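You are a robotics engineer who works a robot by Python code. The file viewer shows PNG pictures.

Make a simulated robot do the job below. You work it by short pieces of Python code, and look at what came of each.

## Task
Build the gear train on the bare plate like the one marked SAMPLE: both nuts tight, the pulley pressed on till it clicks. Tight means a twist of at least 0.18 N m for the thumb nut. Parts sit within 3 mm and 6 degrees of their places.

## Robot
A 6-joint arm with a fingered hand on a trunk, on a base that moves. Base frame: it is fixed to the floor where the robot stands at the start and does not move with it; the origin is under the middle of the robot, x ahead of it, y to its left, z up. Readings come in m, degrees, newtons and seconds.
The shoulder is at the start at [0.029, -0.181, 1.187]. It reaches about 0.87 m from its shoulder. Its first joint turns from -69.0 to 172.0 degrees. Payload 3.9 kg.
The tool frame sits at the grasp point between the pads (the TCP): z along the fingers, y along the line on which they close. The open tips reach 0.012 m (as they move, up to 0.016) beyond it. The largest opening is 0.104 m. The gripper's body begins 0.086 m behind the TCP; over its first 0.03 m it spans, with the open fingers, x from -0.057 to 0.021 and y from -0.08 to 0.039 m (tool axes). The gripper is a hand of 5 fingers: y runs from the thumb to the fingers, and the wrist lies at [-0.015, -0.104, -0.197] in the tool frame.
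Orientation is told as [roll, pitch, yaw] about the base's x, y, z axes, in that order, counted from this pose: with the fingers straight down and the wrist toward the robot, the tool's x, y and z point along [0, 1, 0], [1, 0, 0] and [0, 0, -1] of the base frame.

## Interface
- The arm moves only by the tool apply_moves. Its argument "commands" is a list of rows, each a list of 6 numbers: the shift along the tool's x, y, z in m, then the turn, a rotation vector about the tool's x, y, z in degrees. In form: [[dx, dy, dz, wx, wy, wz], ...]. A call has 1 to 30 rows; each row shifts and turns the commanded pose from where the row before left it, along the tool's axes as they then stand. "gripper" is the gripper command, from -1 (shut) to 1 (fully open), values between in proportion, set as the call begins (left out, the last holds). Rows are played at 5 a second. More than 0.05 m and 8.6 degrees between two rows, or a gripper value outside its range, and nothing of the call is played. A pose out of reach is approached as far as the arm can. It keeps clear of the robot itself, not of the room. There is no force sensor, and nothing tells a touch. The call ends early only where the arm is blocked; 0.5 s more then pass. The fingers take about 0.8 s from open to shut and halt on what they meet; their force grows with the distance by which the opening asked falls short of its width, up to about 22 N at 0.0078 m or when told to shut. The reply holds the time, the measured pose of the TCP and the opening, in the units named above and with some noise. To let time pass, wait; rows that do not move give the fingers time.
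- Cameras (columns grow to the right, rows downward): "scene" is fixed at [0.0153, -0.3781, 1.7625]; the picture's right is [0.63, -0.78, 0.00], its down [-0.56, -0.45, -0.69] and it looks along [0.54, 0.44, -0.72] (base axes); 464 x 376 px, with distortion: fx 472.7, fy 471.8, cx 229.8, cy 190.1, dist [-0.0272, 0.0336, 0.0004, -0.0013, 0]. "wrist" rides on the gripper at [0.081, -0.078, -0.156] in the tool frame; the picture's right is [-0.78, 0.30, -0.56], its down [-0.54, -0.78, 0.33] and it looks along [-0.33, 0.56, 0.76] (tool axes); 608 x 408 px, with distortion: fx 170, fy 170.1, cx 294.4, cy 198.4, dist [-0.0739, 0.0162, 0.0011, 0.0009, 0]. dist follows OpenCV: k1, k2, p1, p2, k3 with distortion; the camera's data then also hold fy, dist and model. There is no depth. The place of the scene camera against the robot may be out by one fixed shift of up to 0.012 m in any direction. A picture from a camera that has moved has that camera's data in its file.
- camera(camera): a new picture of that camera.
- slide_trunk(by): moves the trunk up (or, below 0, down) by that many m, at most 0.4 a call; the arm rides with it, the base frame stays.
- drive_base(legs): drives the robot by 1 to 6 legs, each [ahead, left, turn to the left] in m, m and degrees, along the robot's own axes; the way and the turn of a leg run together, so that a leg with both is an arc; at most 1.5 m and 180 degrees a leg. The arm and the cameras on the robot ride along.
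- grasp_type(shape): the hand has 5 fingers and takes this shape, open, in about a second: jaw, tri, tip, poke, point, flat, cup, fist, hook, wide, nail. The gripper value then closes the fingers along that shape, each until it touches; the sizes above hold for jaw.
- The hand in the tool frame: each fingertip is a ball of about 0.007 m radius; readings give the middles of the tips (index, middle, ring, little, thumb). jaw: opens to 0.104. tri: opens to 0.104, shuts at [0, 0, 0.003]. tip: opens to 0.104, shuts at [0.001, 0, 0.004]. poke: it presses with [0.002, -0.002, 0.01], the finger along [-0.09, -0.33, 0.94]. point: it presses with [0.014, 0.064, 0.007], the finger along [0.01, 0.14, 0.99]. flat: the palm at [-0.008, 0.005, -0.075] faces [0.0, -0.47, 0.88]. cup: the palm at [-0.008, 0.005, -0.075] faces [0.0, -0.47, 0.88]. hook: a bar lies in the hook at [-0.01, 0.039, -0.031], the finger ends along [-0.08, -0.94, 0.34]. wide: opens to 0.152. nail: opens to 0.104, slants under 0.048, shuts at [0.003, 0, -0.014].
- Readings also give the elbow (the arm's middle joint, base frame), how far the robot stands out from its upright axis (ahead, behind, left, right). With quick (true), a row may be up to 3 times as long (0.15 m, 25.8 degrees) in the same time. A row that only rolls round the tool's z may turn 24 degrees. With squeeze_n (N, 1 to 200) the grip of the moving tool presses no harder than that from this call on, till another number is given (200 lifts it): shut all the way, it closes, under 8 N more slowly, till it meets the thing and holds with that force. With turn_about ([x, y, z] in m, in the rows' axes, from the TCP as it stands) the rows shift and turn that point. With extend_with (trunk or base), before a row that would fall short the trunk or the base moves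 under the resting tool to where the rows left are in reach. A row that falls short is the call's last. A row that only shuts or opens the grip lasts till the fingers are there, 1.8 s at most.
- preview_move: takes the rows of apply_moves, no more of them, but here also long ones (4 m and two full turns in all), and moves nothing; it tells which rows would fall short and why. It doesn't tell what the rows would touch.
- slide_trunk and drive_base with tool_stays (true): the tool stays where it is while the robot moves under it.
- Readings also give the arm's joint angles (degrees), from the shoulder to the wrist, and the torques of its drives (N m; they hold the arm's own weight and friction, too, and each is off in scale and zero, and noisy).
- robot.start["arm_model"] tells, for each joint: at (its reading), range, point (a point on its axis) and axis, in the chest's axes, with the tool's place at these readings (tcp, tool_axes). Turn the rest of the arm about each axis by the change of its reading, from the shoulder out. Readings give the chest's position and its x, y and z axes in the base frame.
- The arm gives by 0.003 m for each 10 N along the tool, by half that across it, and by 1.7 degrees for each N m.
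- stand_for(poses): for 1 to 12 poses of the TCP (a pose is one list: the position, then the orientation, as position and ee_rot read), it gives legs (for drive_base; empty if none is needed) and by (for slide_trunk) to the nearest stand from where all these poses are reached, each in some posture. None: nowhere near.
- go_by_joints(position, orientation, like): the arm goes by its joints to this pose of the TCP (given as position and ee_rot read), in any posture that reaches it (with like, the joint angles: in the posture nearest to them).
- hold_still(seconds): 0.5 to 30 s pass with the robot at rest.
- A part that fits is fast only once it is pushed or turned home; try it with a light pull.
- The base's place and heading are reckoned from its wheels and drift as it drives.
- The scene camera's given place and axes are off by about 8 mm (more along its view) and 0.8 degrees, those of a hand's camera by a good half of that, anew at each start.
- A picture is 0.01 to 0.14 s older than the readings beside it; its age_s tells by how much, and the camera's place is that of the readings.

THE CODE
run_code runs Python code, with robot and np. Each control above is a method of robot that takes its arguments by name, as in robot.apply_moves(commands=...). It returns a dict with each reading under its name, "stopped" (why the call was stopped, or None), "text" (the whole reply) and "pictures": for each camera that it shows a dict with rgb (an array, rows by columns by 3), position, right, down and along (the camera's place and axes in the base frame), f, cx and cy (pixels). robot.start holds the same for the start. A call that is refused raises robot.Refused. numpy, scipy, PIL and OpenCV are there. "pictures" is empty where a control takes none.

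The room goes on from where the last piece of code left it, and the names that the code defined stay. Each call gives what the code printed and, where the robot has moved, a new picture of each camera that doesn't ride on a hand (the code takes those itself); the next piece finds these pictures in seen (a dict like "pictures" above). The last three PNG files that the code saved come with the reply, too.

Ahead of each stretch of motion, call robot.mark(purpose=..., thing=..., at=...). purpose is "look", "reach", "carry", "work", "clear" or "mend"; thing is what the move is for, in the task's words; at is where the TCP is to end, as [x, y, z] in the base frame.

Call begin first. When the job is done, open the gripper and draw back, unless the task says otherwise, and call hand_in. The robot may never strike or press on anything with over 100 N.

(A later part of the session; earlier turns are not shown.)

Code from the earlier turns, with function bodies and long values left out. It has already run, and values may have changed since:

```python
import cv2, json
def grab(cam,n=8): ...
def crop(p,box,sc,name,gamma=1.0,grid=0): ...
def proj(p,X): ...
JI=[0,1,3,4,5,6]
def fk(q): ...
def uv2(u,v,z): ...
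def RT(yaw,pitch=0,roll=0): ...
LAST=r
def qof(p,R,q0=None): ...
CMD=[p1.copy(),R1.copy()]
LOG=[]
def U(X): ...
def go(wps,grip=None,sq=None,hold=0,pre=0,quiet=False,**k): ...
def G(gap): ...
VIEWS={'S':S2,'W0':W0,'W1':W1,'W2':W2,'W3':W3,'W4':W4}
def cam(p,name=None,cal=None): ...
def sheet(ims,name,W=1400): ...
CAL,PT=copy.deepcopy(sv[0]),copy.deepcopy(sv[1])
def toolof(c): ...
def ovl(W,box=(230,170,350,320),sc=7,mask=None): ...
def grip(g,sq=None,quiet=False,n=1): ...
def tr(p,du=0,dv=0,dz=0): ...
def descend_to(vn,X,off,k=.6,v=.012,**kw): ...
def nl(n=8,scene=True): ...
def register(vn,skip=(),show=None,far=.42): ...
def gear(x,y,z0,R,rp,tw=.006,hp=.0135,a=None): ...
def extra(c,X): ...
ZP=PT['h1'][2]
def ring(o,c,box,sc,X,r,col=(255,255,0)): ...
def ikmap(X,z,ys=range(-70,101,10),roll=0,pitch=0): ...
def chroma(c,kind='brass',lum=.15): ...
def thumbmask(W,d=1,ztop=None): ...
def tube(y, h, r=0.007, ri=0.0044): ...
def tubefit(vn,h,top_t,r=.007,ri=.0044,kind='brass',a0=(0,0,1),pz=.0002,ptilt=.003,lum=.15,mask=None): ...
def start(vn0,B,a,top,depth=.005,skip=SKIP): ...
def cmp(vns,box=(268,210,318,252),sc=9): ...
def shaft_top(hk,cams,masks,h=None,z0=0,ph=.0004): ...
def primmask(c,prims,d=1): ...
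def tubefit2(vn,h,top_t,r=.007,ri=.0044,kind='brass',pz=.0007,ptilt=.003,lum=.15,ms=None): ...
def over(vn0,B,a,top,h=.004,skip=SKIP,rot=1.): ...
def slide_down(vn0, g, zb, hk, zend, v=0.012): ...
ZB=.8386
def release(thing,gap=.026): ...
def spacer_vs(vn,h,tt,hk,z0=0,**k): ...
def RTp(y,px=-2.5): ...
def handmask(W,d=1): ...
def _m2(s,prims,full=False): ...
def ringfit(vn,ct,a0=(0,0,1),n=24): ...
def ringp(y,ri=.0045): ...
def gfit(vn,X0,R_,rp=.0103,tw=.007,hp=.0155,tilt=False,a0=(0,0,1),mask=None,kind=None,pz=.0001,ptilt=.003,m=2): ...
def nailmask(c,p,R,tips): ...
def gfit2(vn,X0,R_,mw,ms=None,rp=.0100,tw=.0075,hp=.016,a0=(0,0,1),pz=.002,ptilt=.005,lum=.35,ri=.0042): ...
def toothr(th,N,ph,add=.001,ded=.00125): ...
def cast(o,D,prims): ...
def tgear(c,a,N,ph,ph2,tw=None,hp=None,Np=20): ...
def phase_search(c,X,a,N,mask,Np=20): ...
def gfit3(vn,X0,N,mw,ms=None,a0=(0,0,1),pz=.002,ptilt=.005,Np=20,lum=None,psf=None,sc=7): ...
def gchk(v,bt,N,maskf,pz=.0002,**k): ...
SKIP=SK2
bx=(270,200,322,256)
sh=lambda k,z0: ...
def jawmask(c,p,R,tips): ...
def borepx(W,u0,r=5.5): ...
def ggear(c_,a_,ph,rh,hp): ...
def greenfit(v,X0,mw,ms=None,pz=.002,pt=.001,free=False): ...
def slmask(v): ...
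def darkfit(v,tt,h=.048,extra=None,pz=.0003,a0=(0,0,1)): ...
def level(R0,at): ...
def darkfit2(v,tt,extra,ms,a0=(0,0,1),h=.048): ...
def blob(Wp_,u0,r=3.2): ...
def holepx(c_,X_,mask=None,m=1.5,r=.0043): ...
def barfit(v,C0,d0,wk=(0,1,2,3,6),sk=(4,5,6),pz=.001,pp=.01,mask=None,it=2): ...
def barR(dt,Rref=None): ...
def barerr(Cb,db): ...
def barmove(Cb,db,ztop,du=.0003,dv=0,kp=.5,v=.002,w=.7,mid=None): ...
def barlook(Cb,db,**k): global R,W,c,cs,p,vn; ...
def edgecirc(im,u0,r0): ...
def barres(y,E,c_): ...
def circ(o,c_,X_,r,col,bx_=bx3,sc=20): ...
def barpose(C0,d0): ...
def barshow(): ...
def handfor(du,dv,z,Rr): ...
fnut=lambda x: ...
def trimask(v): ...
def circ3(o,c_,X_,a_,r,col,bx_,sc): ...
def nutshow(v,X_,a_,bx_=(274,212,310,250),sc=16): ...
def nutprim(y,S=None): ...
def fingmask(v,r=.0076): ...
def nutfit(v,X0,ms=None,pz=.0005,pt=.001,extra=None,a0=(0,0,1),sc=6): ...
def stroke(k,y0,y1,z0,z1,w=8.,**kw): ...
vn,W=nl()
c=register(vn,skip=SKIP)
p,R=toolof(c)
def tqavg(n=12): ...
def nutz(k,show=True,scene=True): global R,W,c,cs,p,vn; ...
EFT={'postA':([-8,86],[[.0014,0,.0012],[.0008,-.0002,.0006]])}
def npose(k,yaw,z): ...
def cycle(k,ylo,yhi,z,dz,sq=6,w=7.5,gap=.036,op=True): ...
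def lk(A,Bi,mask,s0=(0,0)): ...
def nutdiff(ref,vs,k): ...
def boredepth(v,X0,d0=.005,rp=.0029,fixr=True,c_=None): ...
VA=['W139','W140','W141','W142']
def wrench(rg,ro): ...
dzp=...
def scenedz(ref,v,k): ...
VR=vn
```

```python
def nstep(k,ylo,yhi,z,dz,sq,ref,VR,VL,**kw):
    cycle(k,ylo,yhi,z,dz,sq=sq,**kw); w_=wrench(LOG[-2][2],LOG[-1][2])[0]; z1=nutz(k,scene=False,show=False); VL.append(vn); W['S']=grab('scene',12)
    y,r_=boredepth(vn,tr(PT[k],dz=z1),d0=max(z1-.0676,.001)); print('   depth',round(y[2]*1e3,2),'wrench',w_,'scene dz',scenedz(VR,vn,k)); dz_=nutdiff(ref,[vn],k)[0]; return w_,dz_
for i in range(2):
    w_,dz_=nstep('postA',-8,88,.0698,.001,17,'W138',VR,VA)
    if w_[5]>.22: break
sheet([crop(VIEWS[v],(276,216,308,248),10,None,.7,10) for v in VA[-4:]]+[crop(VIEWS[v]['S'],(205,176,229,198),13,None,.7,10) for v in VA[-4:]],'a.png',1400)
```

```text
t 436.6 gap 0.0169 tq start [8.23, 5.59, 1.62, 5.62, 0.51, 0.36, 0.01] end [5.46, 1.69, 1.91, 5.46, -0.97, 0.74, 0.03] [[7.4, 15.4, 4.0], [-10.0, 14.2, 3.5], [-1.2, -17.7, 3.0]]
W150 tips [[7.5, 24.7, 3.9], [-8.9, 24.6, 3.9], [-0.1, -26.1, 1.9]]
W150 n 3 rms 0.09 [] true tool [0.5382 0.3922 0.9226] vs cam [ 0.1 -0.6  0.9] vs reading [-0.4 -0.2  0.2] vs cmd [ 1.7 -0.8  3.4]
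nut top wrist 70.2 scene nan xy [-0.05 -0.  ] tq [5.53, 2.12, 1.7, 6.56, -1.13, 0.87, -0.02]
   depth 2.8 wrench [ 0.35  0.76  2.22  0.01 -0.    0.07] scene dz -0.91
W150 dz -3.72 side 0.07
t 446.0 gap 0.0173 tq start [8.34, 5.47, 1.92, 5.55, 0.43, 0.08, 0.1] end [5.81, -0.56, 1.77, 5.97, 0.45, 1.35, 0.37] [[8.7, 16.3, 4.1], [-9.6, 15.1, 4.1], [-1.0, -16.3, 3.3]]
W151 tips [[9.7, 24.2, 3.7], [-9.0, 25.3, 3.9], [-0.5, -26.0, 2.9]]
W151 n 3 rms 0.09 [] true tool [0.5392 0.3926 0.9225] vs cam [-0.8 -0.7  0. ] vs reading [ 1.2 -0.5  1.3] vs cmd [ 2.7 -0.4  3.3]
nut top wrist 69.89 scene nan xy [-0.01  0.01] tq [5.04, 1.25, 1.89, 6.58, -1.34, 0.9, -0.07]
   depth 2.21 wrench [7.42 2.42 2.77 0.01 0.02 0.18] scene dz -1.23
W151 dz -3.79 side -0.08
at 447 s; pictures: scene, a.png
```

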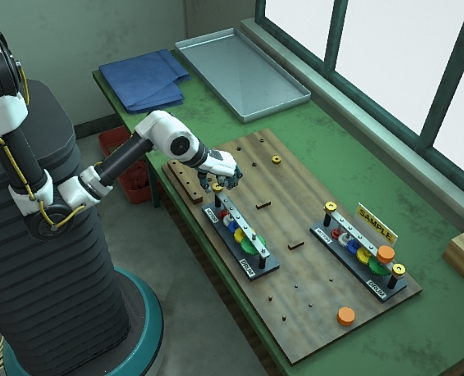

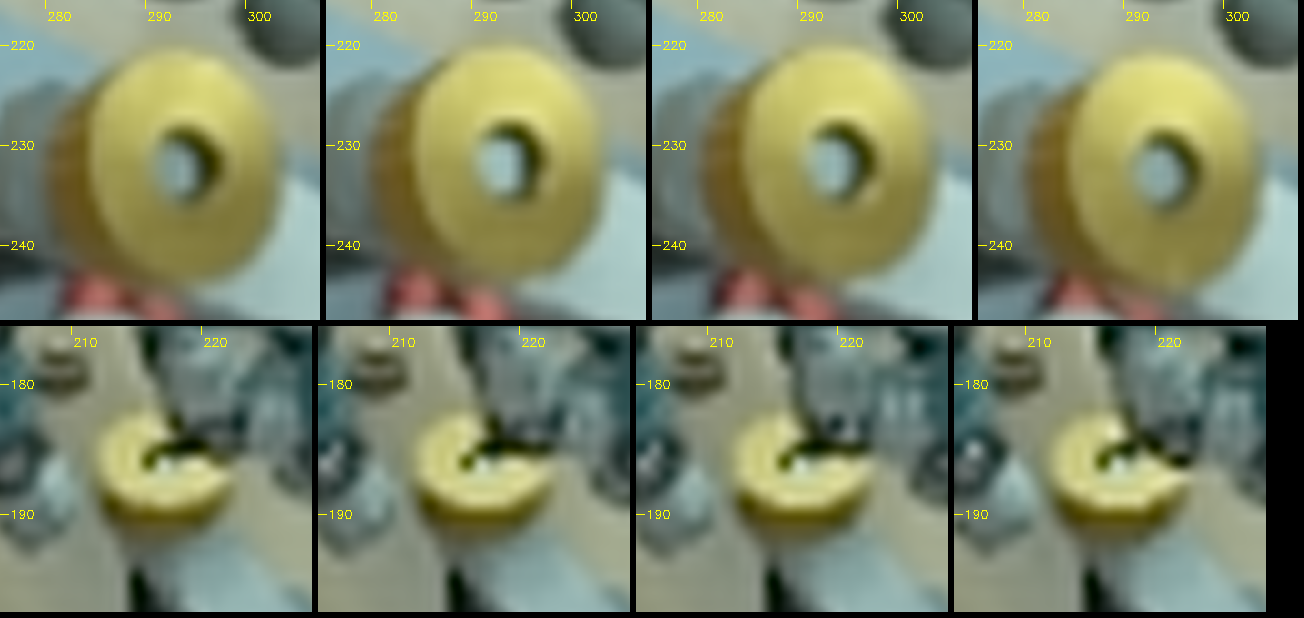

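```python
w_,dz_=nstep('postA',-8,80,.0692,.001,22,'W138',VR,VA,w=6)
sheet([crop(VIEWS[v],(276,216,308,248),10,None,.7,10) for v in VA[-4:]]+[crop(VIEWS[v]['S'],(205,176,229,198),13,None,.7,10) for v in VA[-4:]],'a.png',1400)
```

```text
t 455.2 gap 0.0179 tq start [7.49, 6.92, 1.92, 5.67, 0.18, 0.63, 0.05] end [4.92, 1.59, 1.65, 5.28, -0.93, 0.89, 0.08] [[8.2, 14.8, 2.7], [-9.4, 14.4, 3.7], [-0.2, -16.6, 1.6]]
W152 tips [[7.7, 25.7, 3.0], [-8.8, 25.2, 4.1], [-0.2, -25.8, 3.8]]
W152 n 3 rms 0.05 [] true tool [0.5381 0.3922 0.9219] vs cam [ 0.9 -0.3 -0.1] vs reading [-0.2 -0.3  0. ] vs cmd [ 1.6 -0.9  3.3]
nut top wrist 69.56 scene nan xy [-0. -0.] tq [5.44, 2.01, 1.98, 6.78, -1.2, 0.9, -0.01]
   depth 1.85 wrench [ 0.51  2.12  4.    0.   -0.    0.1 ] scene dz -2.04
W152 dz -4.11 side 0.11
at 457 s; pictures: scene, a.png
```

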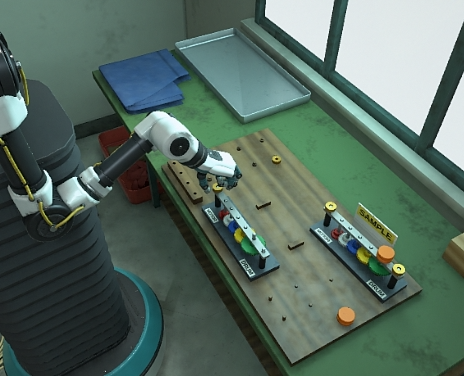

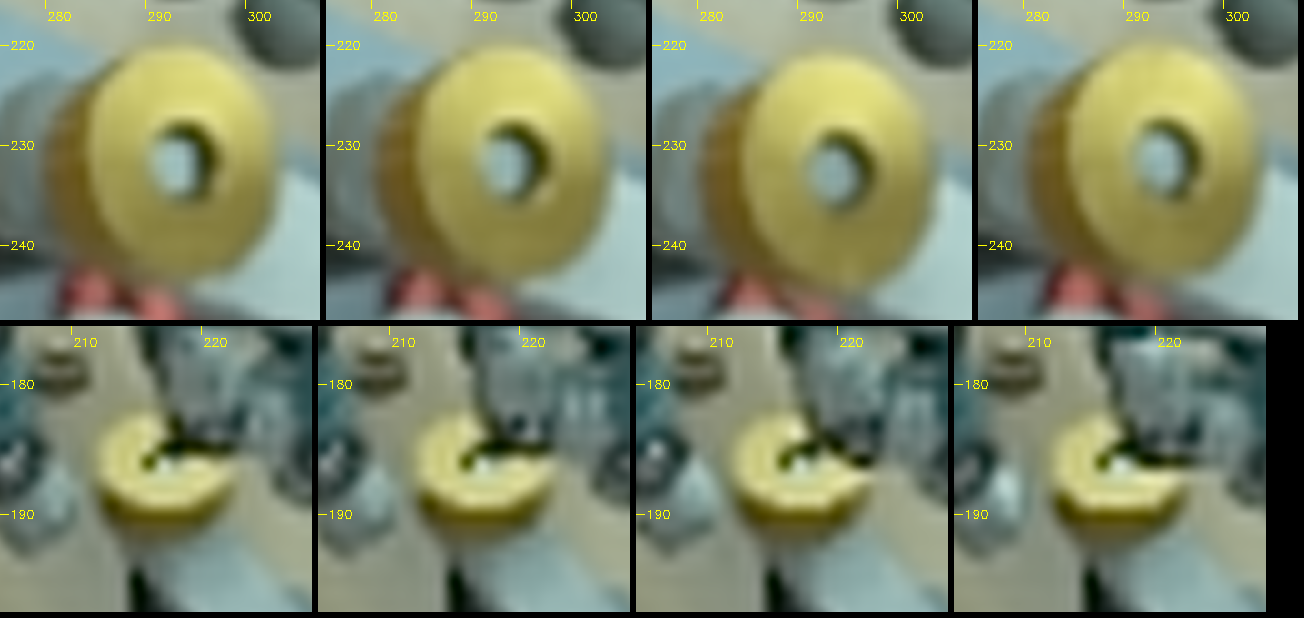

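```python
for i in range(2):
    w_,dz_=nstep('postA',-8,80,.0686,.001,22,'W138',VR,VA,w=6.5)
    if w_[5]>.24: break
sheet([crop(VIEWS[v],(276,216,308,248),10,None,.7,10) for v in VA[-4:]]+[crop(VIEWS[v]['S'],(205,176,229,198),13,None,.7,10) for v in VA[-4:]],'a.png',1400)
```

```text
t 464.6 gap 0.0148 tq start [7.52, 7.78, 2.04, 5.74, -0.25, 0.26, 0.07] end [3.99, 1.27, 1.89, 4.78, -1.07, 0.52, -0.01] [[9.9, 12.5, 4.3], [-8.2, 14.2, 2.9], [0.0, -18.6, 3.3]]
W153 tips [[9.6, 24.4, 3.4], [-8.2, 25.2, 3.6], [-1.0, -25.7, 2.9]]
W153 n 3 rms 0.08 [] true tool [0.538  0.3922 0.9205] vs cam [-0.8  0.1 -0.2] vs reading [-0.3 -0.5  0.2] vs cmd [ 1.5 -0.8  2.5]
nut top wrist 69.61 scene nan xy [-0.02  0.  ] tq [5.73, 2.22, 1.9, 6.84, -1.17, 0.88, -0.02]
   depth 1.34 wrench [-0.39  0.9   5.07 -0.01 -0.01  0.09] scene dz -2.28
W153 dz -4.19 side 0.19
t 473.6 gap 0.0152 tq start [7.49, 6.74, 1.76, 5.55, -0.18, 0.54, -0.04] end [4.56, 1.31, 1.83, 4.82, -1.26, 0.19, 0.22] [[9.1, 13.9, 4.3], [-10.5, 13.7, 2.6], [-5.3, -16.6, 1.7]]
W154 tips [[9.7, 26.1, 4.3], [-9.0, 25.8, 3.6], [-0.9, -26.9, 2.3]]
W154 n 3 rms 0.06 [] true tool [0.5375 0.3925 0.9193] vs cam [-0.3 -0.7  0.2] vs reading [-0.2  0.5  1. ] vs cmd [ 1.  -0.5  1.3]
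nut top wrist 69.37 scene nan xy [-0.01  0.01] tq [5.53, 2.28, 1.54, 6.47, -1.1, 0.86, 0.0]
   depth 1.56 wrench [-0.53 -1.4   2.53  0.01 -0.02  0.37] scene dz -2.36
W154 dz -4.73 side 0.17
at 475 s; pictures: scene, a.png
```

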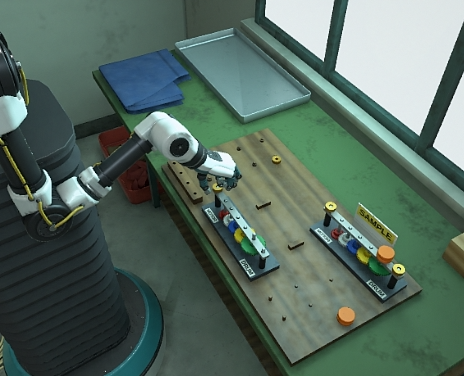

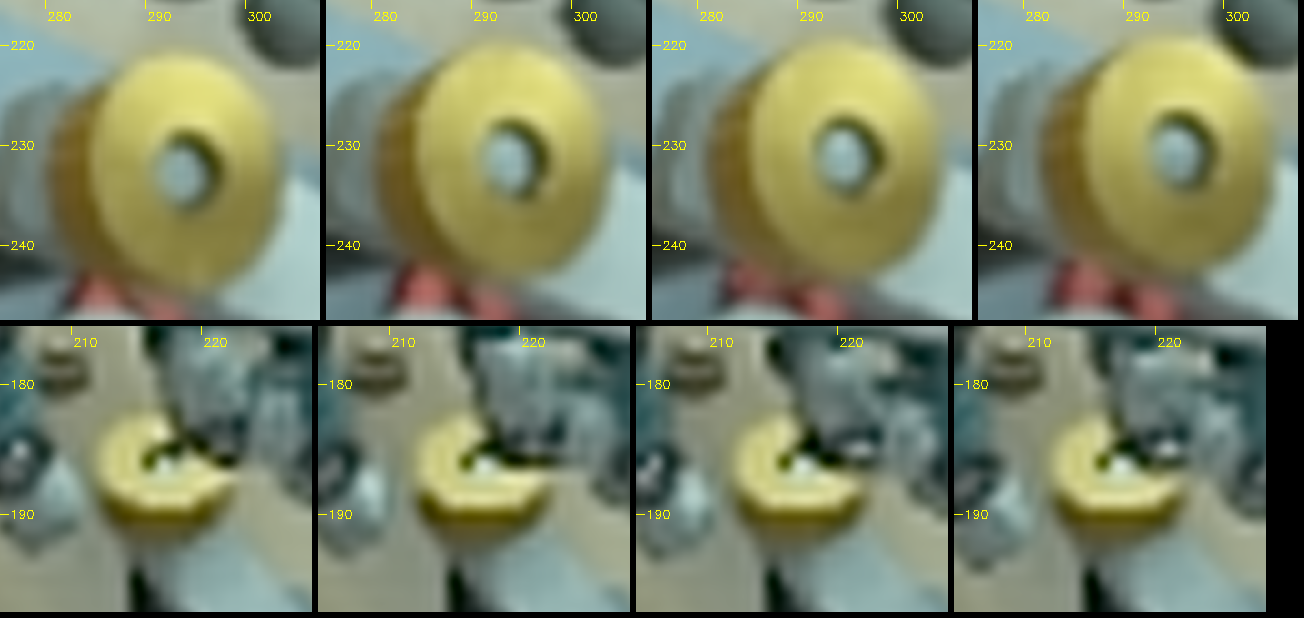

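```python
cs=cam(W['S']); tp=p+W['tips']@R.T
b1=(195,160,245,200); o1=crop(W['S'],b1,18,None,.6,5); b2=(272,178,332,278); o2=crop(W,b2,8,None,.6,10)
for o_,c_,b_,sc in((o1,cs,b1,18),(o2,c,b2,8)):
    for i in (0,1,4):
        u=(proj(c_,tp[i])[0]-np.array(b_[:2])+.5)*sc; cv2.circle(o_,tuple(u.astype(int)),int(.007/np.linalg.norm(tp[i]-c_['position'])*c_['f']*sc),(255,0,0),1)
    for x_ in (.009,-.009):
        pts=proj(c_,p+np.array([[x_,.0255,.004],[x_,.0255+.02,.004-.02]])@R.T); cv2.polylines(o_,[((pts-np.array(b_[:2])+.5)*sc).astype(np.int32)],False,(255,255,0),1)
        pts=proj(c_,p+np.array([[x_,.0255,.004],[x_,.0255,.004-.02]])@R.T); cv2.polylines(o_,[((pts-np.array(b_[:2])+.5)*sc).astype(np.int32)],False,(0,255,0),1)
    pts=proj(c_,p+np.array([[0,-.026,.003],[0,-.046,-.017]])@R.T); cv2.polylines(o_,[((pts-np.array(b_[:2])+.5)*sc).astype(np.int32)],False,(255,255,0),1)
sheet([o1,o2],'a.png',1500)
```

```text
at 475 s; pictures: a.png
```

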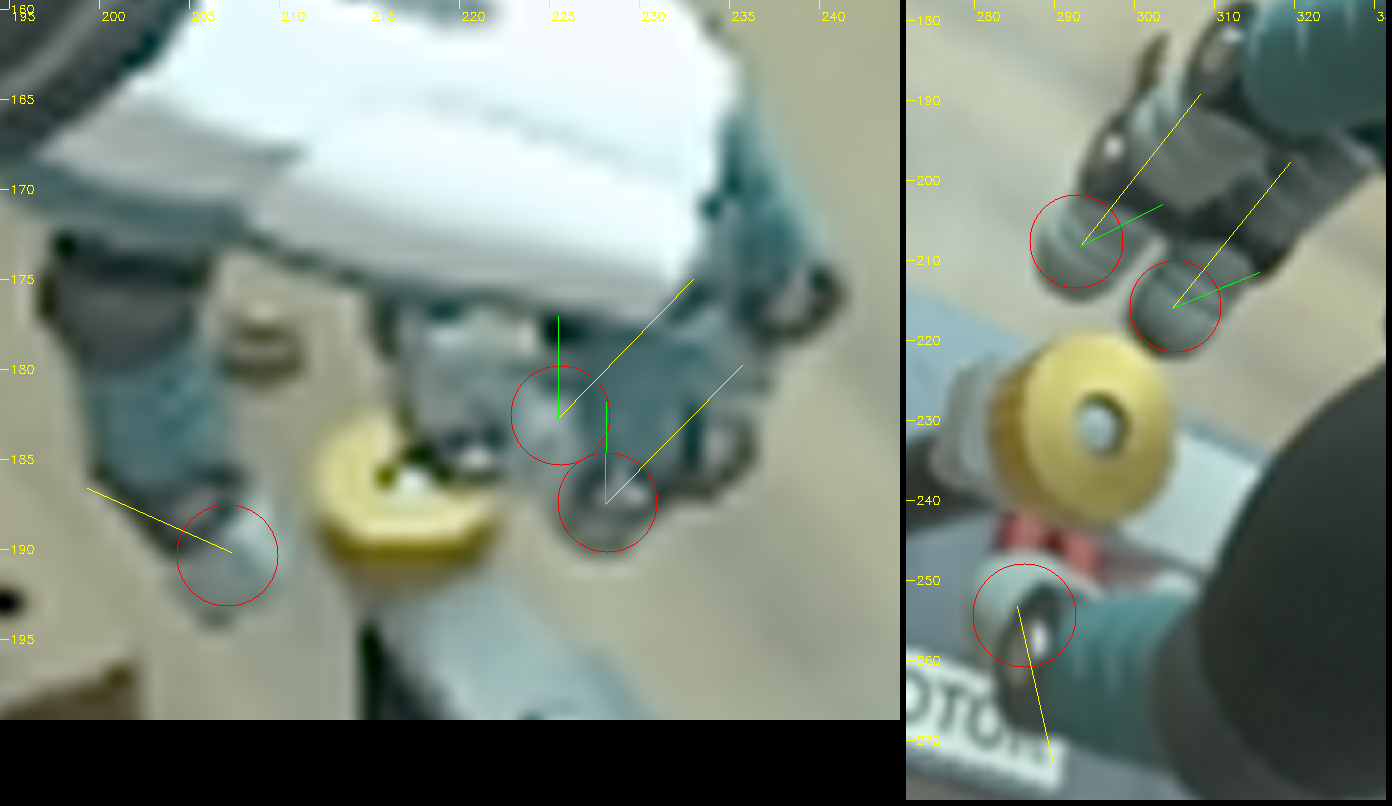

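```python
robot.mark(purpose='clear',thing='thumb nut',at=tr(CMD[0],dz=.026).tolist())
go([(tr(CMD[0],dz=.026),CMD[1],.015)],quiet=True)
vb,Wb=nl(); cb=register(vb,skip=SKIP)
N1=np.r_[PT['n1'][:2],ZB+.0118]; Rg=RT(-5); pg=N1.copy()
robot.mark(purpose='reach',thing='thumb nut',at=pg.tolist())
go([(uv2(.62,.42,.945),RT(-7),.035),(tr(pg,du=-.012,dv=-.004,dz=.05),Rg,.035),(tr(pg,dz=.024),Rg,.018)],grip=G(.040))
vn,W=nl(); c=register(vn,skip=SKIP); p,R=toolof(c); cs=cam(W['S'])
X,a,ims=nutfit(vn,N1,pt=.0002)
sheet([ovl(Wb,(235,175,365,315),4),ovl(W,(235,175,365,315),4),crop(W['S'],(195,125,315,215),6,None,.7,10)]+ims,'a.png',1900)
```

```text
W155 tips [[9.7, 26.1, 4.3], [-9.0, 25.8, 3.6], [-0.9, -26.9, 2.3]]
W155 n 4 rms 0.05 [] true tool [0.5384 0.3921 0.9447] vs cam [-0.4 -0.9  0.4] vs reading [-0.2 -0.2  0.3] vs cmd [ 1.9 -0.9  0.7]
t 478.5 uvz [0.7722 0.4693 0.876 ] rpy [0.1, 0.3, -27.4] err mm [2.6 0.5 1.6] deg [ 0.13  0.29 -0.2 ] gap 0.039 q [38.2, -4.6, 0.0, 51.1, -12.4, -53.4, 14.7] 
W156 tips [[9.1, 27.5, 4.8], [-8.7, 27.0, 4.4], [0.1, -28.1, 2.4]]
nut top in tool [ 0.6 -2.9 23.9] axis [0.0009 0.0043 1.    ] in tool [ 0.005 -0.007 -1.   ] uvz [0.7694 0.4689 0.8506] sd [0.1  0.2  0.32 0.18 0.18] [4.2]
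at 479 s; pictures: scene, a.png
```

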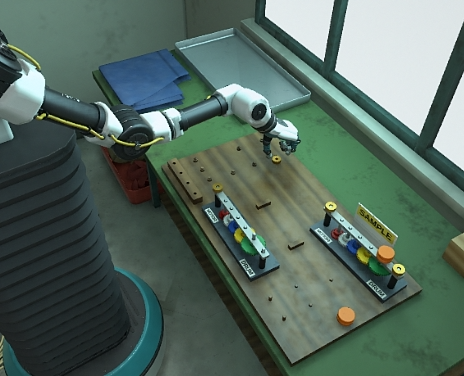

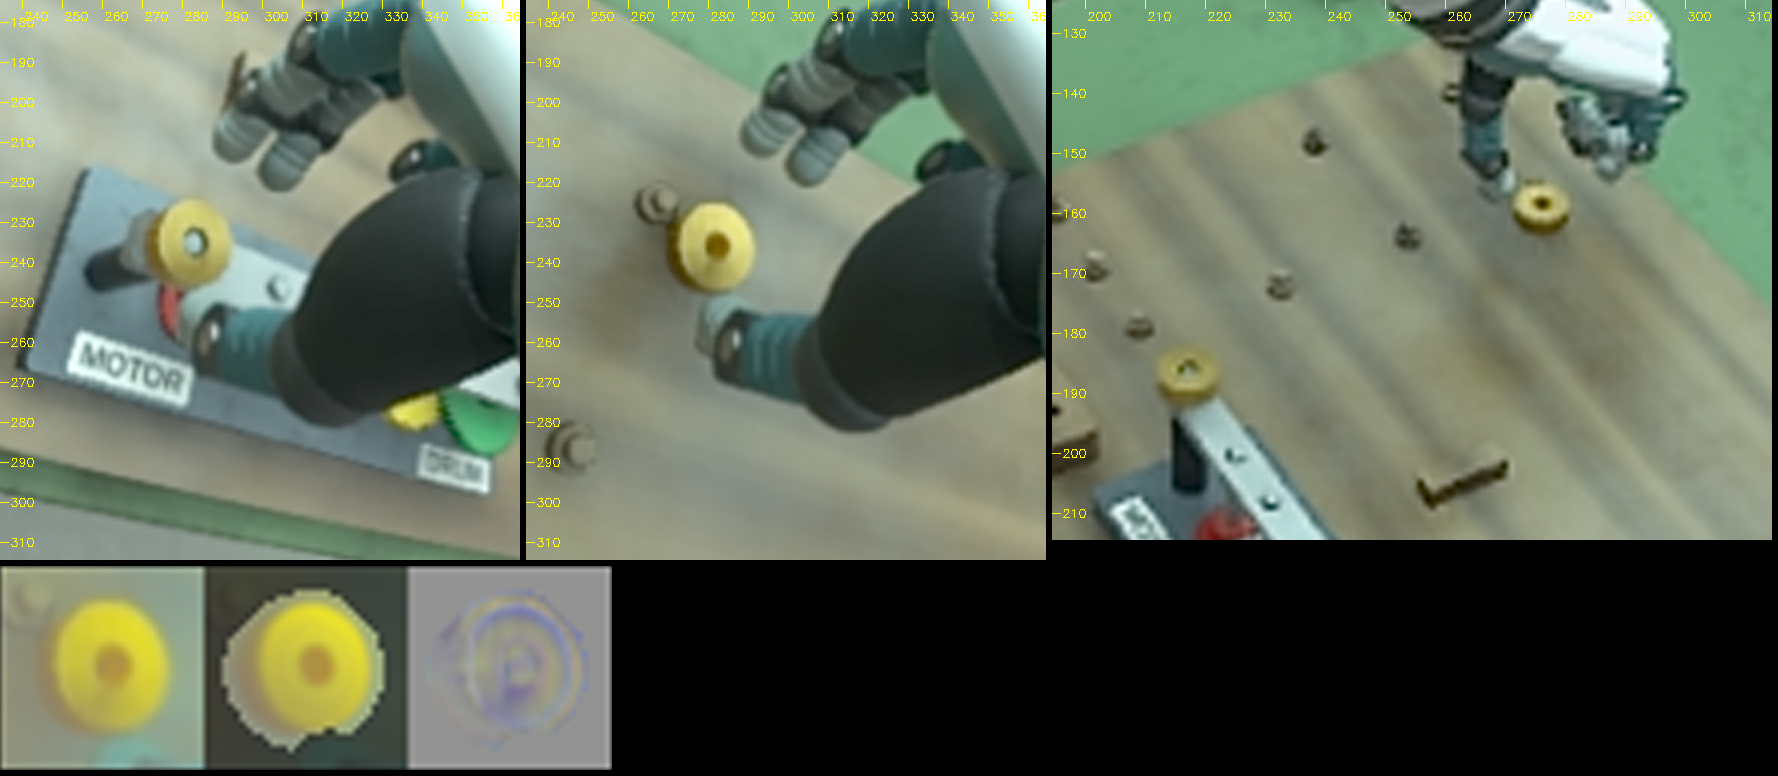

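```python
X[2]=ZB+.0118
descend_to(vn,X,(0,-.0005,0.),k=.8,v=.010)
vn,W=nl(4,False); v0=vn; c=cam(W,vn); p,R=toolof(c); X2,a0,i0=nutfit(vn,X,pt=.003); tt=R.T@(X2-p); at0=R.T@a0-R.T@np.array([0,0,1.]); print(W['tq'])
assert abs(tt[0])<.0025 and abs(tt[1])<.0028 and -.0015<tt[2]<.0018
grip(-1,6)
robot.mark(purpose='carry',thing='thumb nut',at=np.r_[PT['postB'][:2],ZP+.075].tolist())
go([(tr(CMD[0],dz=.008),CMD[1],.005),(tr(CMD[0],dz=.026),CMD[1],.012)])
vn,W=nl(); c=cam(W,vn); p,R=toolof(c); X,a,i1=nutfit(vn,p+R@tt,pt=.003)
sheet([crop(VIEWS[v0]['rgb'],bx,10,None,.8,10),crop(W['rgb'],bx,10,None,.8,10)]+i0+i1,'a.png',1500)
```

```text
t 479.9 uvz [0.771  0.4695 0.8533] rpy [0.1, 0.2, -27.4] err mm [3.3 0.  2.9] deg [ 0.12  0.19 -0.2 ] gap 0.039 q [38.4, -4.5, 0.0, 46.1, -13.1, -48.7, 16.1] 
W157 tips [[9.1, 27.5, 4.8], [-8.7, 27.0, 4.4], [0.1, -28.1, 2.4]]
nut top in tool [-0.5 -1.1  1. ] axis [-0.0245 -0.0516  0.9984] in tool [-0.05  -0.024 -0.998] uvz [0.771  0.4701 0.8509] sd [0.12 0.26 0.35 0.35 0.3 ] [4.2]
[12.8, -0.14, 1.98, 6.74, -1.26, 0.84, 0.01]
t 481.3 uvz [0.7708 0.4694 0.8533] rpy [0.1, 0.3, -27.4] err mm [ 3.1 -0.   2.9] deg [ 0.13  0.29 -0.2 ] gap 0.0175 q [38.4, -4.5, 0.0, 46.1, -13.1, -48.7, 16.1] 
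t 482.7 uvz [0.7703 0.4689 0.8768] rpy [0.1, 0.3, -27.4] err mm [ 2.7 -0.5  0.4] deg [ 0.13  0.29 -0.2 ] gap 0.0172 q [37.6, -4.7, 0.0, 52.5, -12.3, -54.2, 14.5] 
W158 tips [[8.8, 14.9, 4.6], [-8.6, 16.3, 4.8], [0.2, -19.3, 3.0]]
nut top in tool [-1.  -1.6  1.3] axis [0.051  0.0115 0.9986] in tool [ 0.02   0.045 -0.999] uvz [0.7674 0.4687 0.8754] sd [0.12 0.26 0.37 0.47 0.37] [4.3]
at 483 s; pictures: scene, a.png
```

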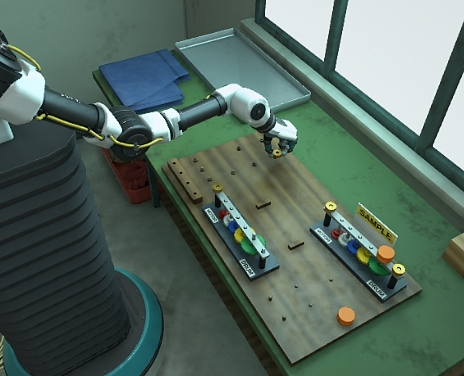

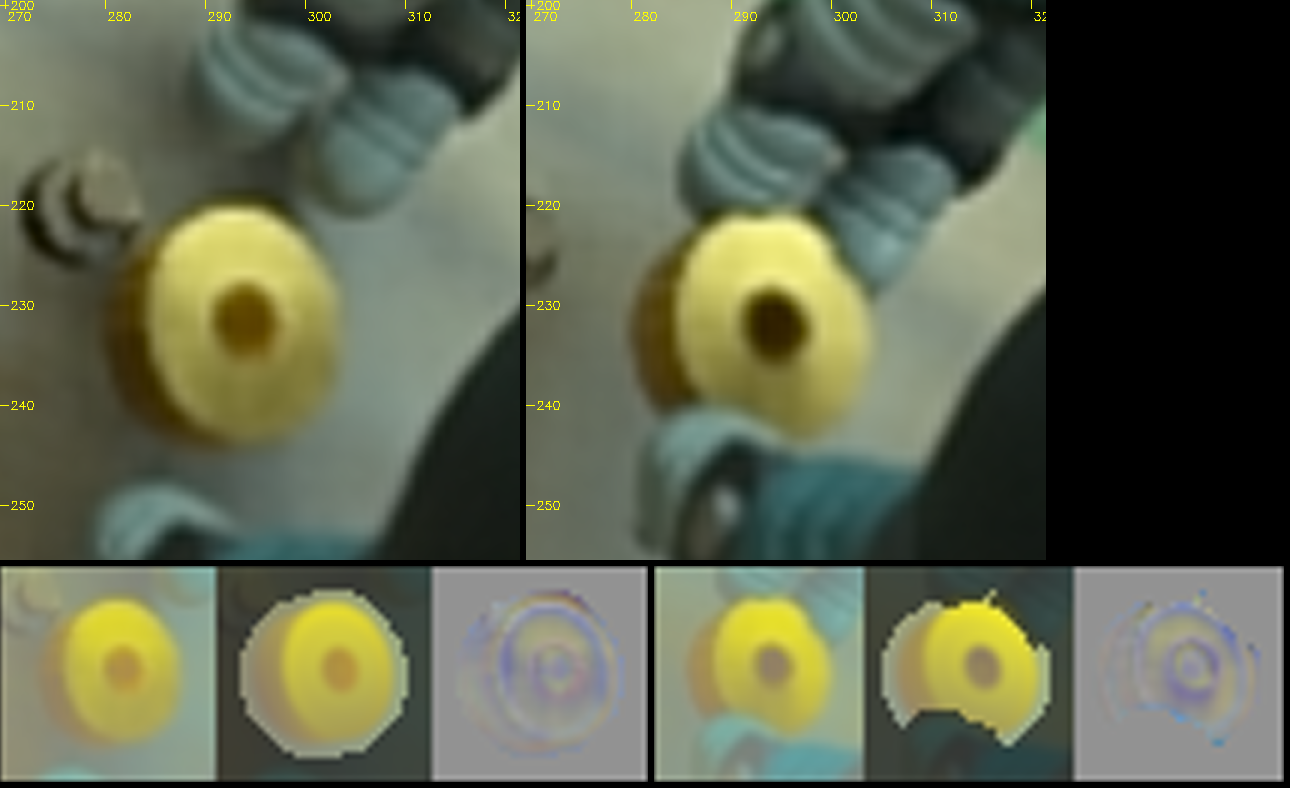

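```python
tt=np.array([-.0008,-.0016,.0012]); at=np.array([.03,.04,-1.]); at/=np.linalg.norm(at); bt=tt-at*.0115
top=PT['postBtop'].copy(); Rg=level(RT(55),at); ph=tr(top,dz=.004)-Rg@bt-tr([0,0,0],.0008,0,.0002)
wps=[(uv2(.73,.42,.925),RT(5),.028),(tr(ph,du=.045,dv=.02,dz=.014),level(RT(50),at),.04),(tr(ph,dz=.008),Rg,.016),(ph,Rg,.004)]
print([qof(w_[0],w_[1]) for w_ in wps])
go(wps)
vn,W=nl(); c=register(vn,skip=SKIP); p,R=toolof(c); cs=cam(W['S'])
X,a,i1=nutfit(vn,p+R@tt,pt=.002,pz=.0003); print('pred vs top',(U(p+R@bt-top)*1e3).round(2),'fit',(U(X-R@at*.0115-top)*1e3).round(2))
o=crop(W,(235,185,335,285),8,None,.7,10); 
for z,r_ in((0,.0077),(.057,.0044)): circ(o,c,tr(PT['postB'],dz=z),r_,(255,0,0),[235,185,0,0],8)
sheet([o,crop(W['S'],(235,215,295,280),8,None,.7,10)]+i1,'a.png',1900)
```

```text
[(array([ 30.,   3.,   0.,  76.,   4., -69.,  -2.]), 26.0, 0.0), (array([ 12.,  54.,   0.,  83.,  85., -74., -54.]), 41.0, 0.0), (array([  2.,  63.,   0.,  84.,  98., -70., -62.]), 45.0, 0.0), (array([  2.,  61.,   0.,  83.,  97., -70., -63.]), 45.0, 0.0)]
t 486.2 uvz [0.5375 0.1775 0.9369] rpy [1.9, -2.5, 32.5] err mm [ 2.5 -0.9  0.5] deg [ 0.28  0.03 -0.26] gap 0.0185 q [1.9, 61.8, 0.0, 85.0, 96.5, -69.6, -61.5] 
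W159 tips [[8.8, 14.9, 4.6], [-9.8, 15.4, 3.6], [0.2, -19.3, 3.0]]
W159 n 4 rms 0.06 [] true tool [0.5369 0.1784 0.9374] vs cam [-0.3  0.1 -0.8] vs reading [-0.5  0.9  0.5] vs cmd [ 1.9 -0.   1.1]
nut top in tool [-1.2 -1.3  1.2] axis [-0.021  -0.0379  0.9991] in tool [ 0.027  0.002 -1.   ] uvz [0.5372 0.1767 0.9361] sd [0.26 0.12 0.29 0.68 0.67] [6.7]
pred vs top [1.15 0.01 4.84] fit [1.65 0.02 4.8 ]
at 486 s; pictures: scene, a.png
```

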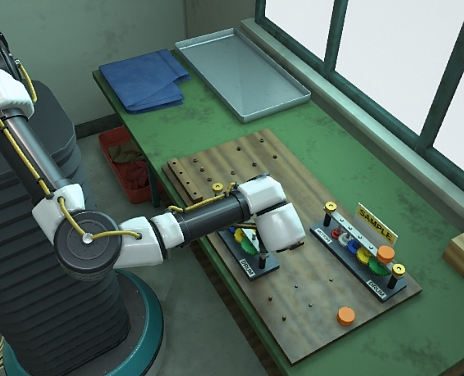

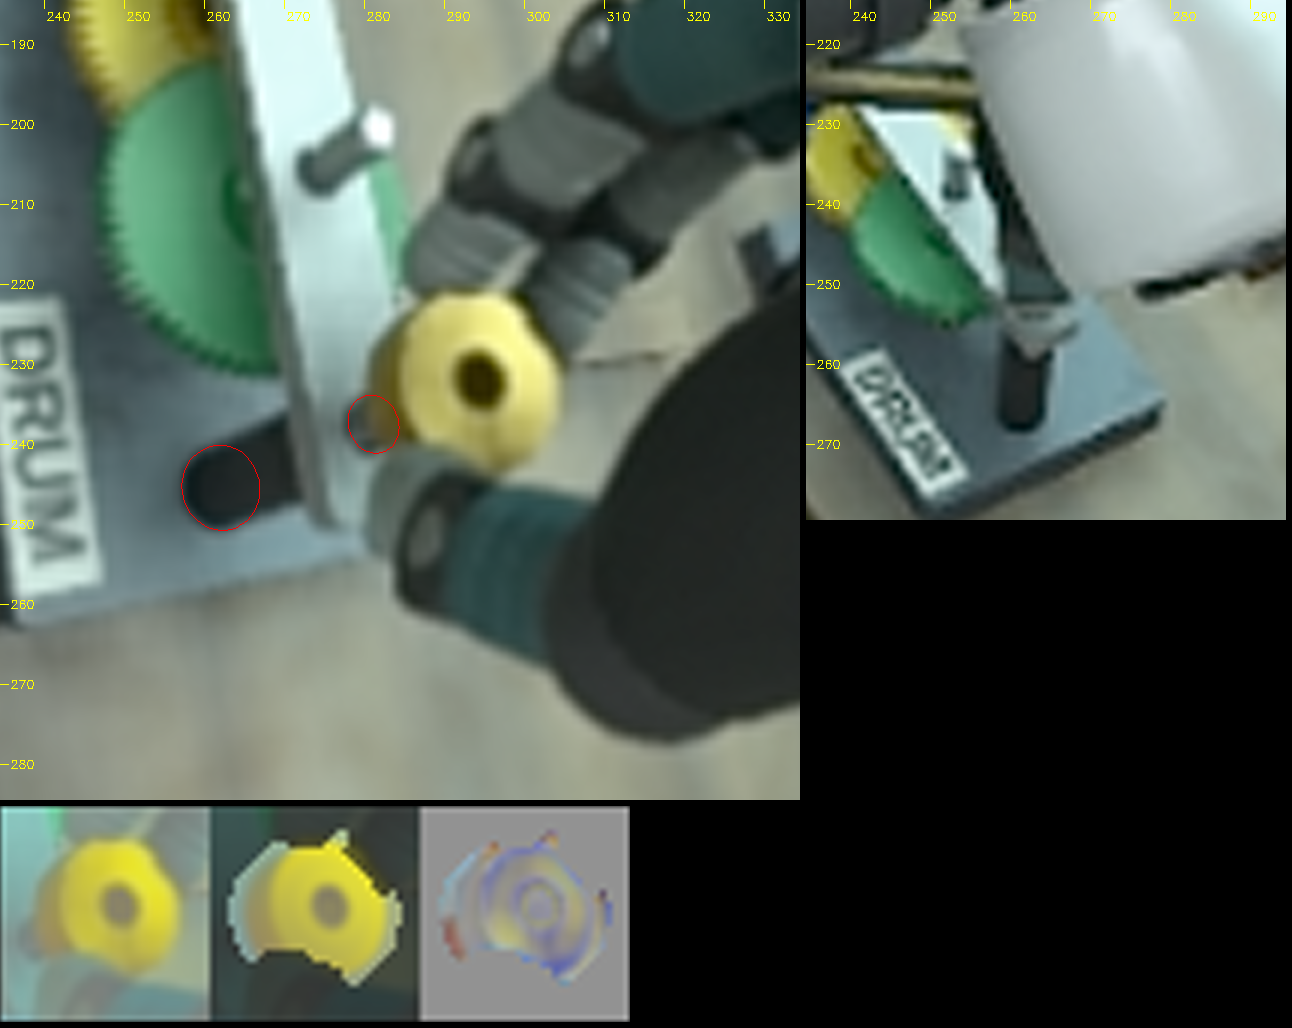

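```python
Wp=W; u0=borepx(W,(294.5,232),5.5)
pn=tr(CMD[0],du=-.0009,dz=-.001); go([(pn,CMD[1],.002),(tr(pn,dz=-.0065),CMD[1],.0025)])
vn,W=nl(); c=register(vn,skip=SKIP); p,R=toolof(c); u1=borepx(W,u0,5.5); d=U(p+R@bt-top)*1e3; print(W['tq'],Wp['tq'],u0,u1,d.round(2))
if np.linalg.norm(u1-u0)<1.2 and d[2]<-1.5:
    go([(tr(CMD[0],dz=-(d[2]+6.1)/1e3),CMD[1],.0015)])
    vn,W=nl(); c=register(vn,skip=SKIP); p,R=toolof(c); print(W['tq'],borepx(W,u0,5.5))
X,a,i1=nutfit(vn,p+R@tt,pt=.002,pz=.001); print('pred vs top',(U(p+R@bt-top)*1e3).round(2),'nut top',(U(X-PT['postB'])*1e3).round(2))
sheet([crop(W,(255,195,325,265),8,None,.7,10),crop(128+2*(W['rgb']-Wp['rgb']),(255,195,325,265),8,None,1.,10)]+i1,'a.png',1900)
```

```text
t 487.7 uvz [0.5362 0.1788 0.9302] rpy [1.8, -2.4, 32.5] err mm [2.1 0.3 1.3] deg [ 0.14  0.   -0.26] gap 0.0172 q [2.0, 60.8, 0.0, 84.4, 95.7, -69.7, -62.1] 
W160 tips [[8.4, 13.4, 4.3], [-9.8, 15.4, 3.6], [-0.8, -18.9, 3.3]]
W160 n 4 rms 0.05 [] true tool [0.536  0.1787 0.9292] vs cam [-0.2  0.3  0.8] vs reading [-0.2 -0.  -1. ] vs cmd [1.9 0.2 0.4]
[6.72, 13.64, 1.89, 3.32, 0.19, 0.53, -0.04] [6.8, 14.12, 1.75, 2.7, -0.08, 0.34, -0.04] [294.4028 232.3781] [294.474  233.4923] [ 0.18  0.31 -3.34]
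t 488.5 uvz [0.5353 0.1787 0.9277] rpy [1.8, -2.4, 32.5] err mm [1.2 0.2 1.6] deg [ 0.14  0.   -0.26] gap 0.0161 q [1.9, 60.6, 0.0, 84.3, 95.5, -69.6, -62.3] 
W161 tips [[8.4, 13.4, 4.3], [-8.4, 15.8, 3.8], [-0.8, -18.9, 3.3]]
W161 n 4 rms 0.04 [] true tool [0.5353 0.1787 0.9277] vs cam [-0.4  0.8  0. ] vs reading [ 0.1 -0.   0. ] vs cmd [1.2 0.2 1.6]
[5.55, 12.96, 1.8, 3.18, 0.22, 0.59, -0.06] [294.4527 232.9954]
nut top in tool [-1.4 -2.   1.1] axis [-0.01   -0.0066  0.9999] in tool [ 0.037  0.033 -0.999] uvz [0.5353 0.1763 0.9265] sd [0.44 0.12 0.55 0.59 0.47] [5.7]
pred vs top [-0.46  0.25 -4.84] nut top [-0.19 -0.49 74.3 ]
at 489 s; pictures: scene, a.png
```

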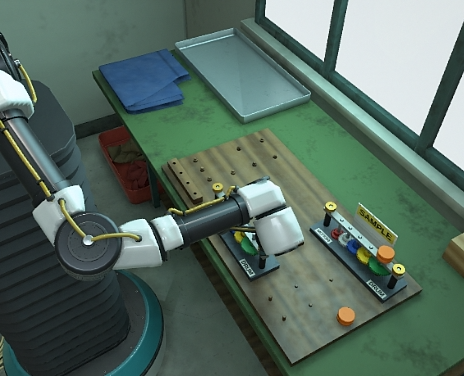

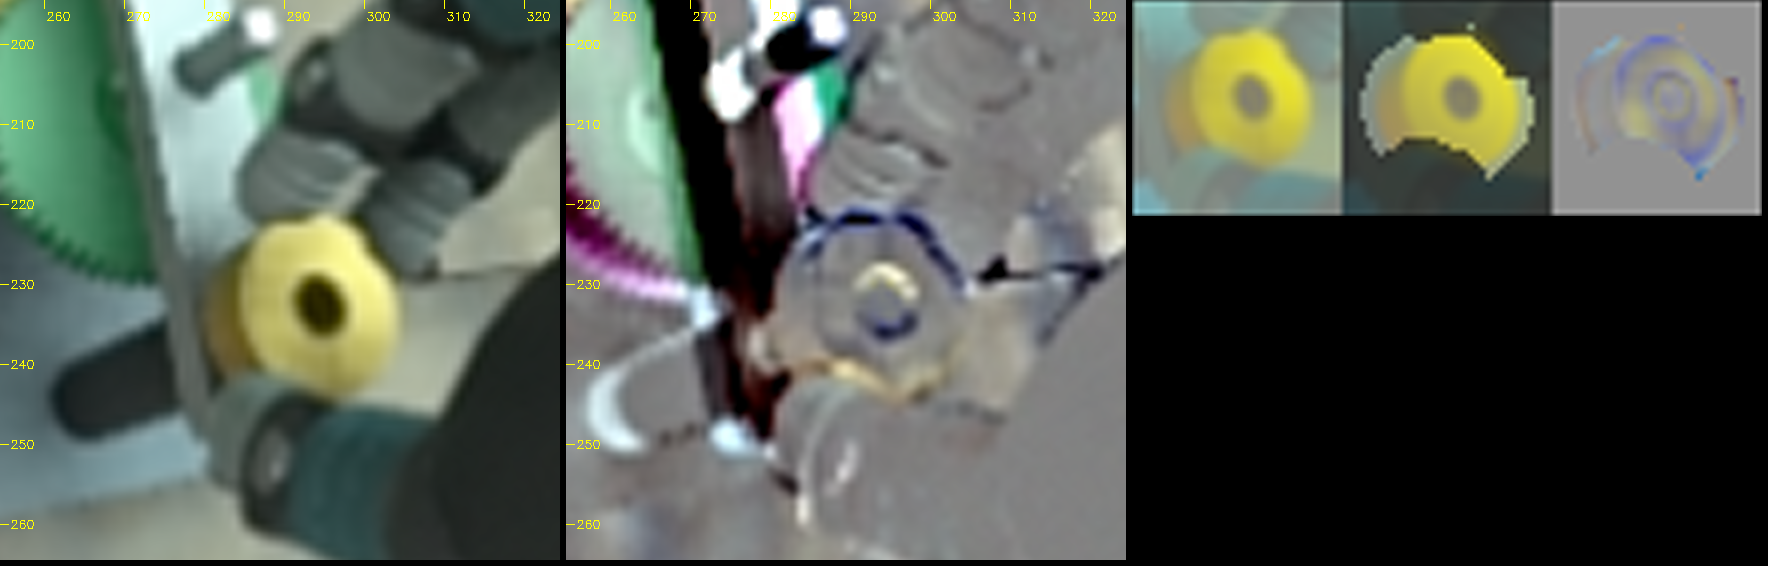

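```python
EFT['postB']=([-66,55],[[.0008,-.0003,.0008],[.0013,.0002,.0008]]); NC=np.array([-.0006,-.0011,0])
robot.mark(purpose='work',thing='thumb nut',at=np.r_[PT['postB'][:2],ZP+.069].tolist())
z0=CMD[0][2]+.0008-ZP; print(z0,(U(npose('postB',55,z0)[0]-CMD[0])*1e3).round(1))
stroke('postB',55,-66,z0,z0-.001,w=7); grip(G(.036)); print(wrench(LOG[-2][2],LOG[-1][2])[0])
nutz('postB',scene=False); W['S']=grab('scene',12); VB=[vn]; VRB=vn
sheet([crop(W,(215,175,345,305),6,None,.7,10),crop(W['S'],(225,205,305,285),8,None,.7,10)],'a.png',1900)
```

```text
0.07469497619647703 [ 0.3 -0.7  0. ]
t 492.9 uvz [0.5375 0.1763 0.9268] rpy [0.2, 0.1, -88.6] err mm [ 1.8 -0.   1.7] deg [ 0.17 -0.14 -0.4 ] gap 0.0183 q [1.1, 30.3, 0.0, 102.3, -4.8, -91.0, 72.3] 
t 494.3 uvz [0.5372 0.1765 0.9261] rpy [0.1, 0.2, -88.2] err mm [1.5 0.2 1. ] deg [ 0.22 -0.01 -0.  ] gap 0.0363 q [0.9, 30.3, 0.0, 102.2, -4.9, -90.7, 72.1] 
[-1.36 -0.27  2.24 -0.01  0.    0.06]
W162 tips [[8.3, 24.4, 4.0], [-7.3, 24.6, 3.6], [-0.4, -27.1, 3.3]]
nut top wrist 72.72 scene nan xy [ 0.29 -0.26] tq [6.22, 8.84, 1.82, 5.12, -1.78, 0.2, -0.03]
at 494 s; pictures: scene, a.png
```

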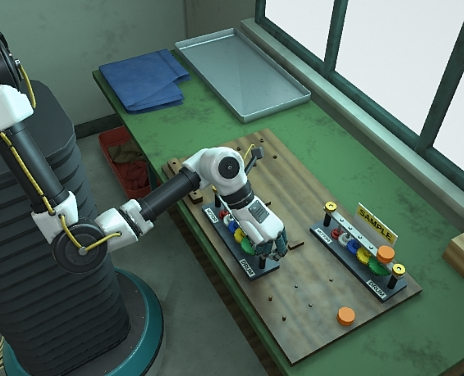

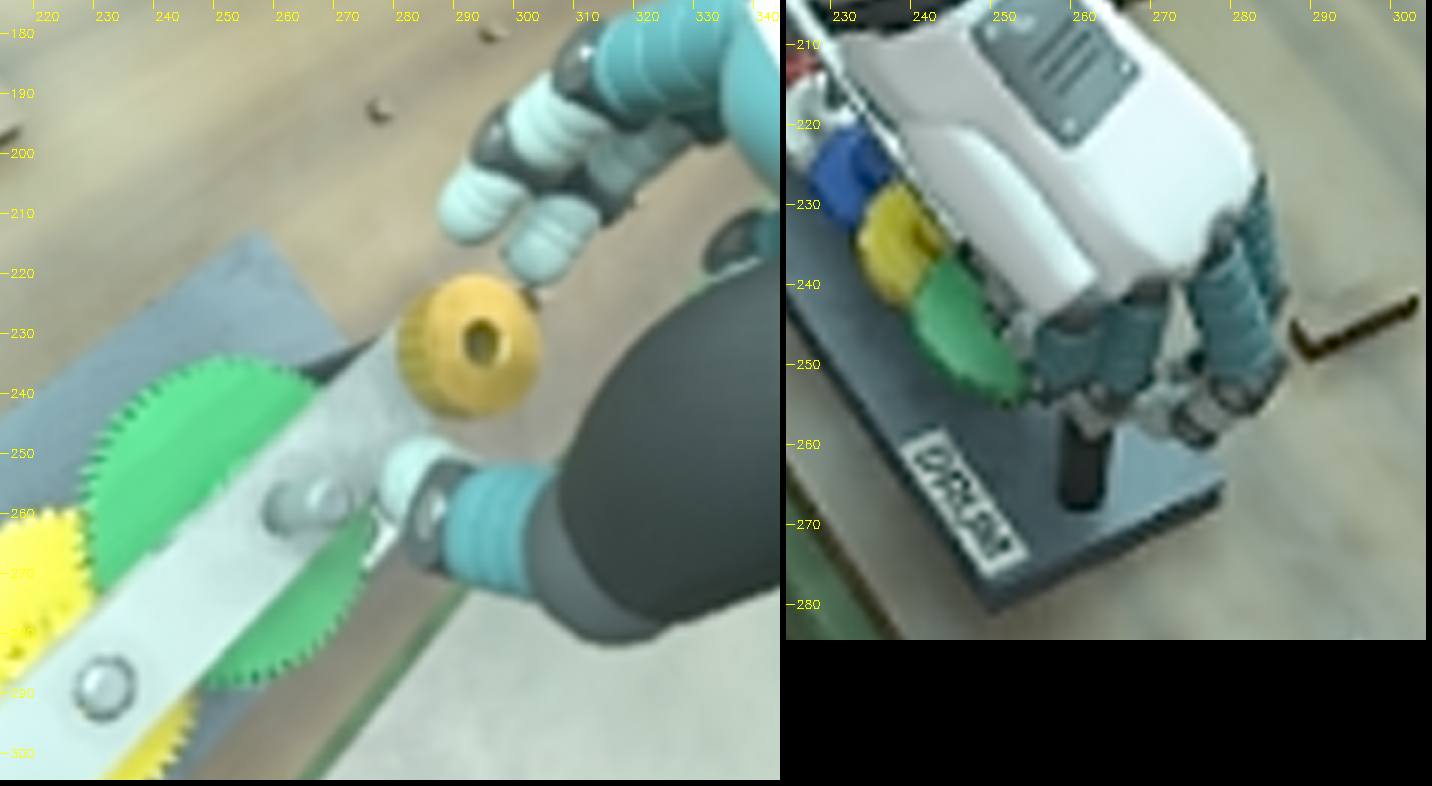

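```python
EFT['postB']=([-66,55],[[.0012,0,.0012],[.0013,.0002,.0008]]); zB=.0741
def nstepB(z,dz,sq,ylo=-66,yhi=55,w=7.5):
    cycle('postB',ylo,yhi,z,dz,sq=sq,w=w); w_=wrench(LOG[-2][2],LOG[-1][2])[0]; z1=nutz('postB',scene=False,show=False); VB.append(vn)
    y,r_=boredepth(vn,tr(PT['postB'],dz=z1),d0=max(zB-.0678,.001)); print('   depth',round(y[2]*1e3,2),'wrench',w_,'rd z',round((LAST['position'][2]-ZP)*1e3,1)); dz_=nutdiff(VB[0],[vn],'postB')[0]; return w_,dz_
for i in range(4):
    w_,dz_=nstepB(zB-.0006,.0007,8); zB-=.00042
    if w_[5]>.24: break
sheet([crop(VIEWS[v],(276,216,308,248),10,None,.7,10) for v in VB[-5:]],'a.png',1700)
```

```text
t 503.5 gap 0.019 tq start [5.68, 14.44, 1.65, 3.62, -0.12, 0.53, 0.04] end [5.14, 8.49, 1.86, 4.5, -1.79, -0.22, -0.05] [[10.1, 13.7, 3.0], [-8.6, 14.7, 2.9], [0.0, -19.1, 2.1]]
W163 tips [[8.5, 25.1, 4.0], [-8.6, 25.0, 3.1], [0.2, -25.9, 3.0]]
nut top wrist 71.79 scene nan xy [ 0.07 -0.05] tq [6.22, 8.66, 1.74, 5.38, -1.82, 0.32, 0.01]
   depth 4.12 wrench [-2.11 -0.3   0.94  0.   -0.    0.04] rd z 72.0
W163 dz 0.59 side 0.12
t 513.9 gap 0.0185 tq start [6.32, 13.21, 1.64, 3.03, 0.12, 0.35, 0.1] end [5.89, 9.32, 1.75, 4.88, -1.99, 0.67, 0.13] [[8.6, 14.9, 4.0], [-8.6, 14.5, 2.3], [-1.1, -19.1, 2.5]]
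W164 tips [[9.1, 24.7, 3.6], [-9.0, 25.3, 3.9], [-0.4, -25.2, 2.9]]
nut top wrist 70.95 scene nan xy [-0.02  0.05] tq [5.76, 8.78, 1.8, 5.6, -1.8, 0.33, -0.02]
   depth 2.75 wrench [ 1.35  3.55  2.11 -0.    0.    0.09] rd z 69.1
W164 dz 0.04 side -0.05
t 524.6 gap 0.0168 tq start [5.88, 13.87, 1.86, 2.82, -0.36, 0.45, -0.07] end [5.52, 7.67, 2.05, 5.18, -1.49, 0.32, -0.01] [[9.8, 13.4, 4.5], [-8.4, 13.9, 3.8], [-1.3, -18.9, 3.1]]
W165 tips [[8.2, 25.6, 4.0], [-8.6, 25.2, 4.1], [-0.3, -26.5, 3.3]]
nut top wrist 72.47 scene nan xy [ 0.23 -0.25] tq [5.96, 8.64, 1.73, 5.45, -1.86, 0.34, 0.04]
   depth 3.8 wrench [ 0.33 -1.05  1.29 -0.   -0.   -0.04] rd z 68.7
W165 dz -0.29 side -0.12
t 535.4 gap 0.0158 tq start [5.57, 13.72, 1.75, 2.11, -0.82, 0.21, -0.06] end [6.06, 7.02, 1.65, 5.17, -1.08, 0.14, 0.18] [[8.7, 12.8, 4.5], [-9.8, 14.7, 4.6], [-3.4, -19.2, 3.2]]
W166 tips [[8.9, 24.4, 4.0], [-9.0, 24.9, 4.7], [-0.1, -27.2, 3.3]]
nut top wrist 69.33 scene nan xy [ 0.2  -0.15] tq [5.84, 8.87, 2.16, 5.74, -1.87, 0.42, 0.06]
   depth 4.01 wrench [ 0.7  -3.47  1.23  0.02 -0.01  0.2 ] rd z 67.9
W166 dz 0.19 side 0.2
at 537 s; pictures: scene, a.png
```

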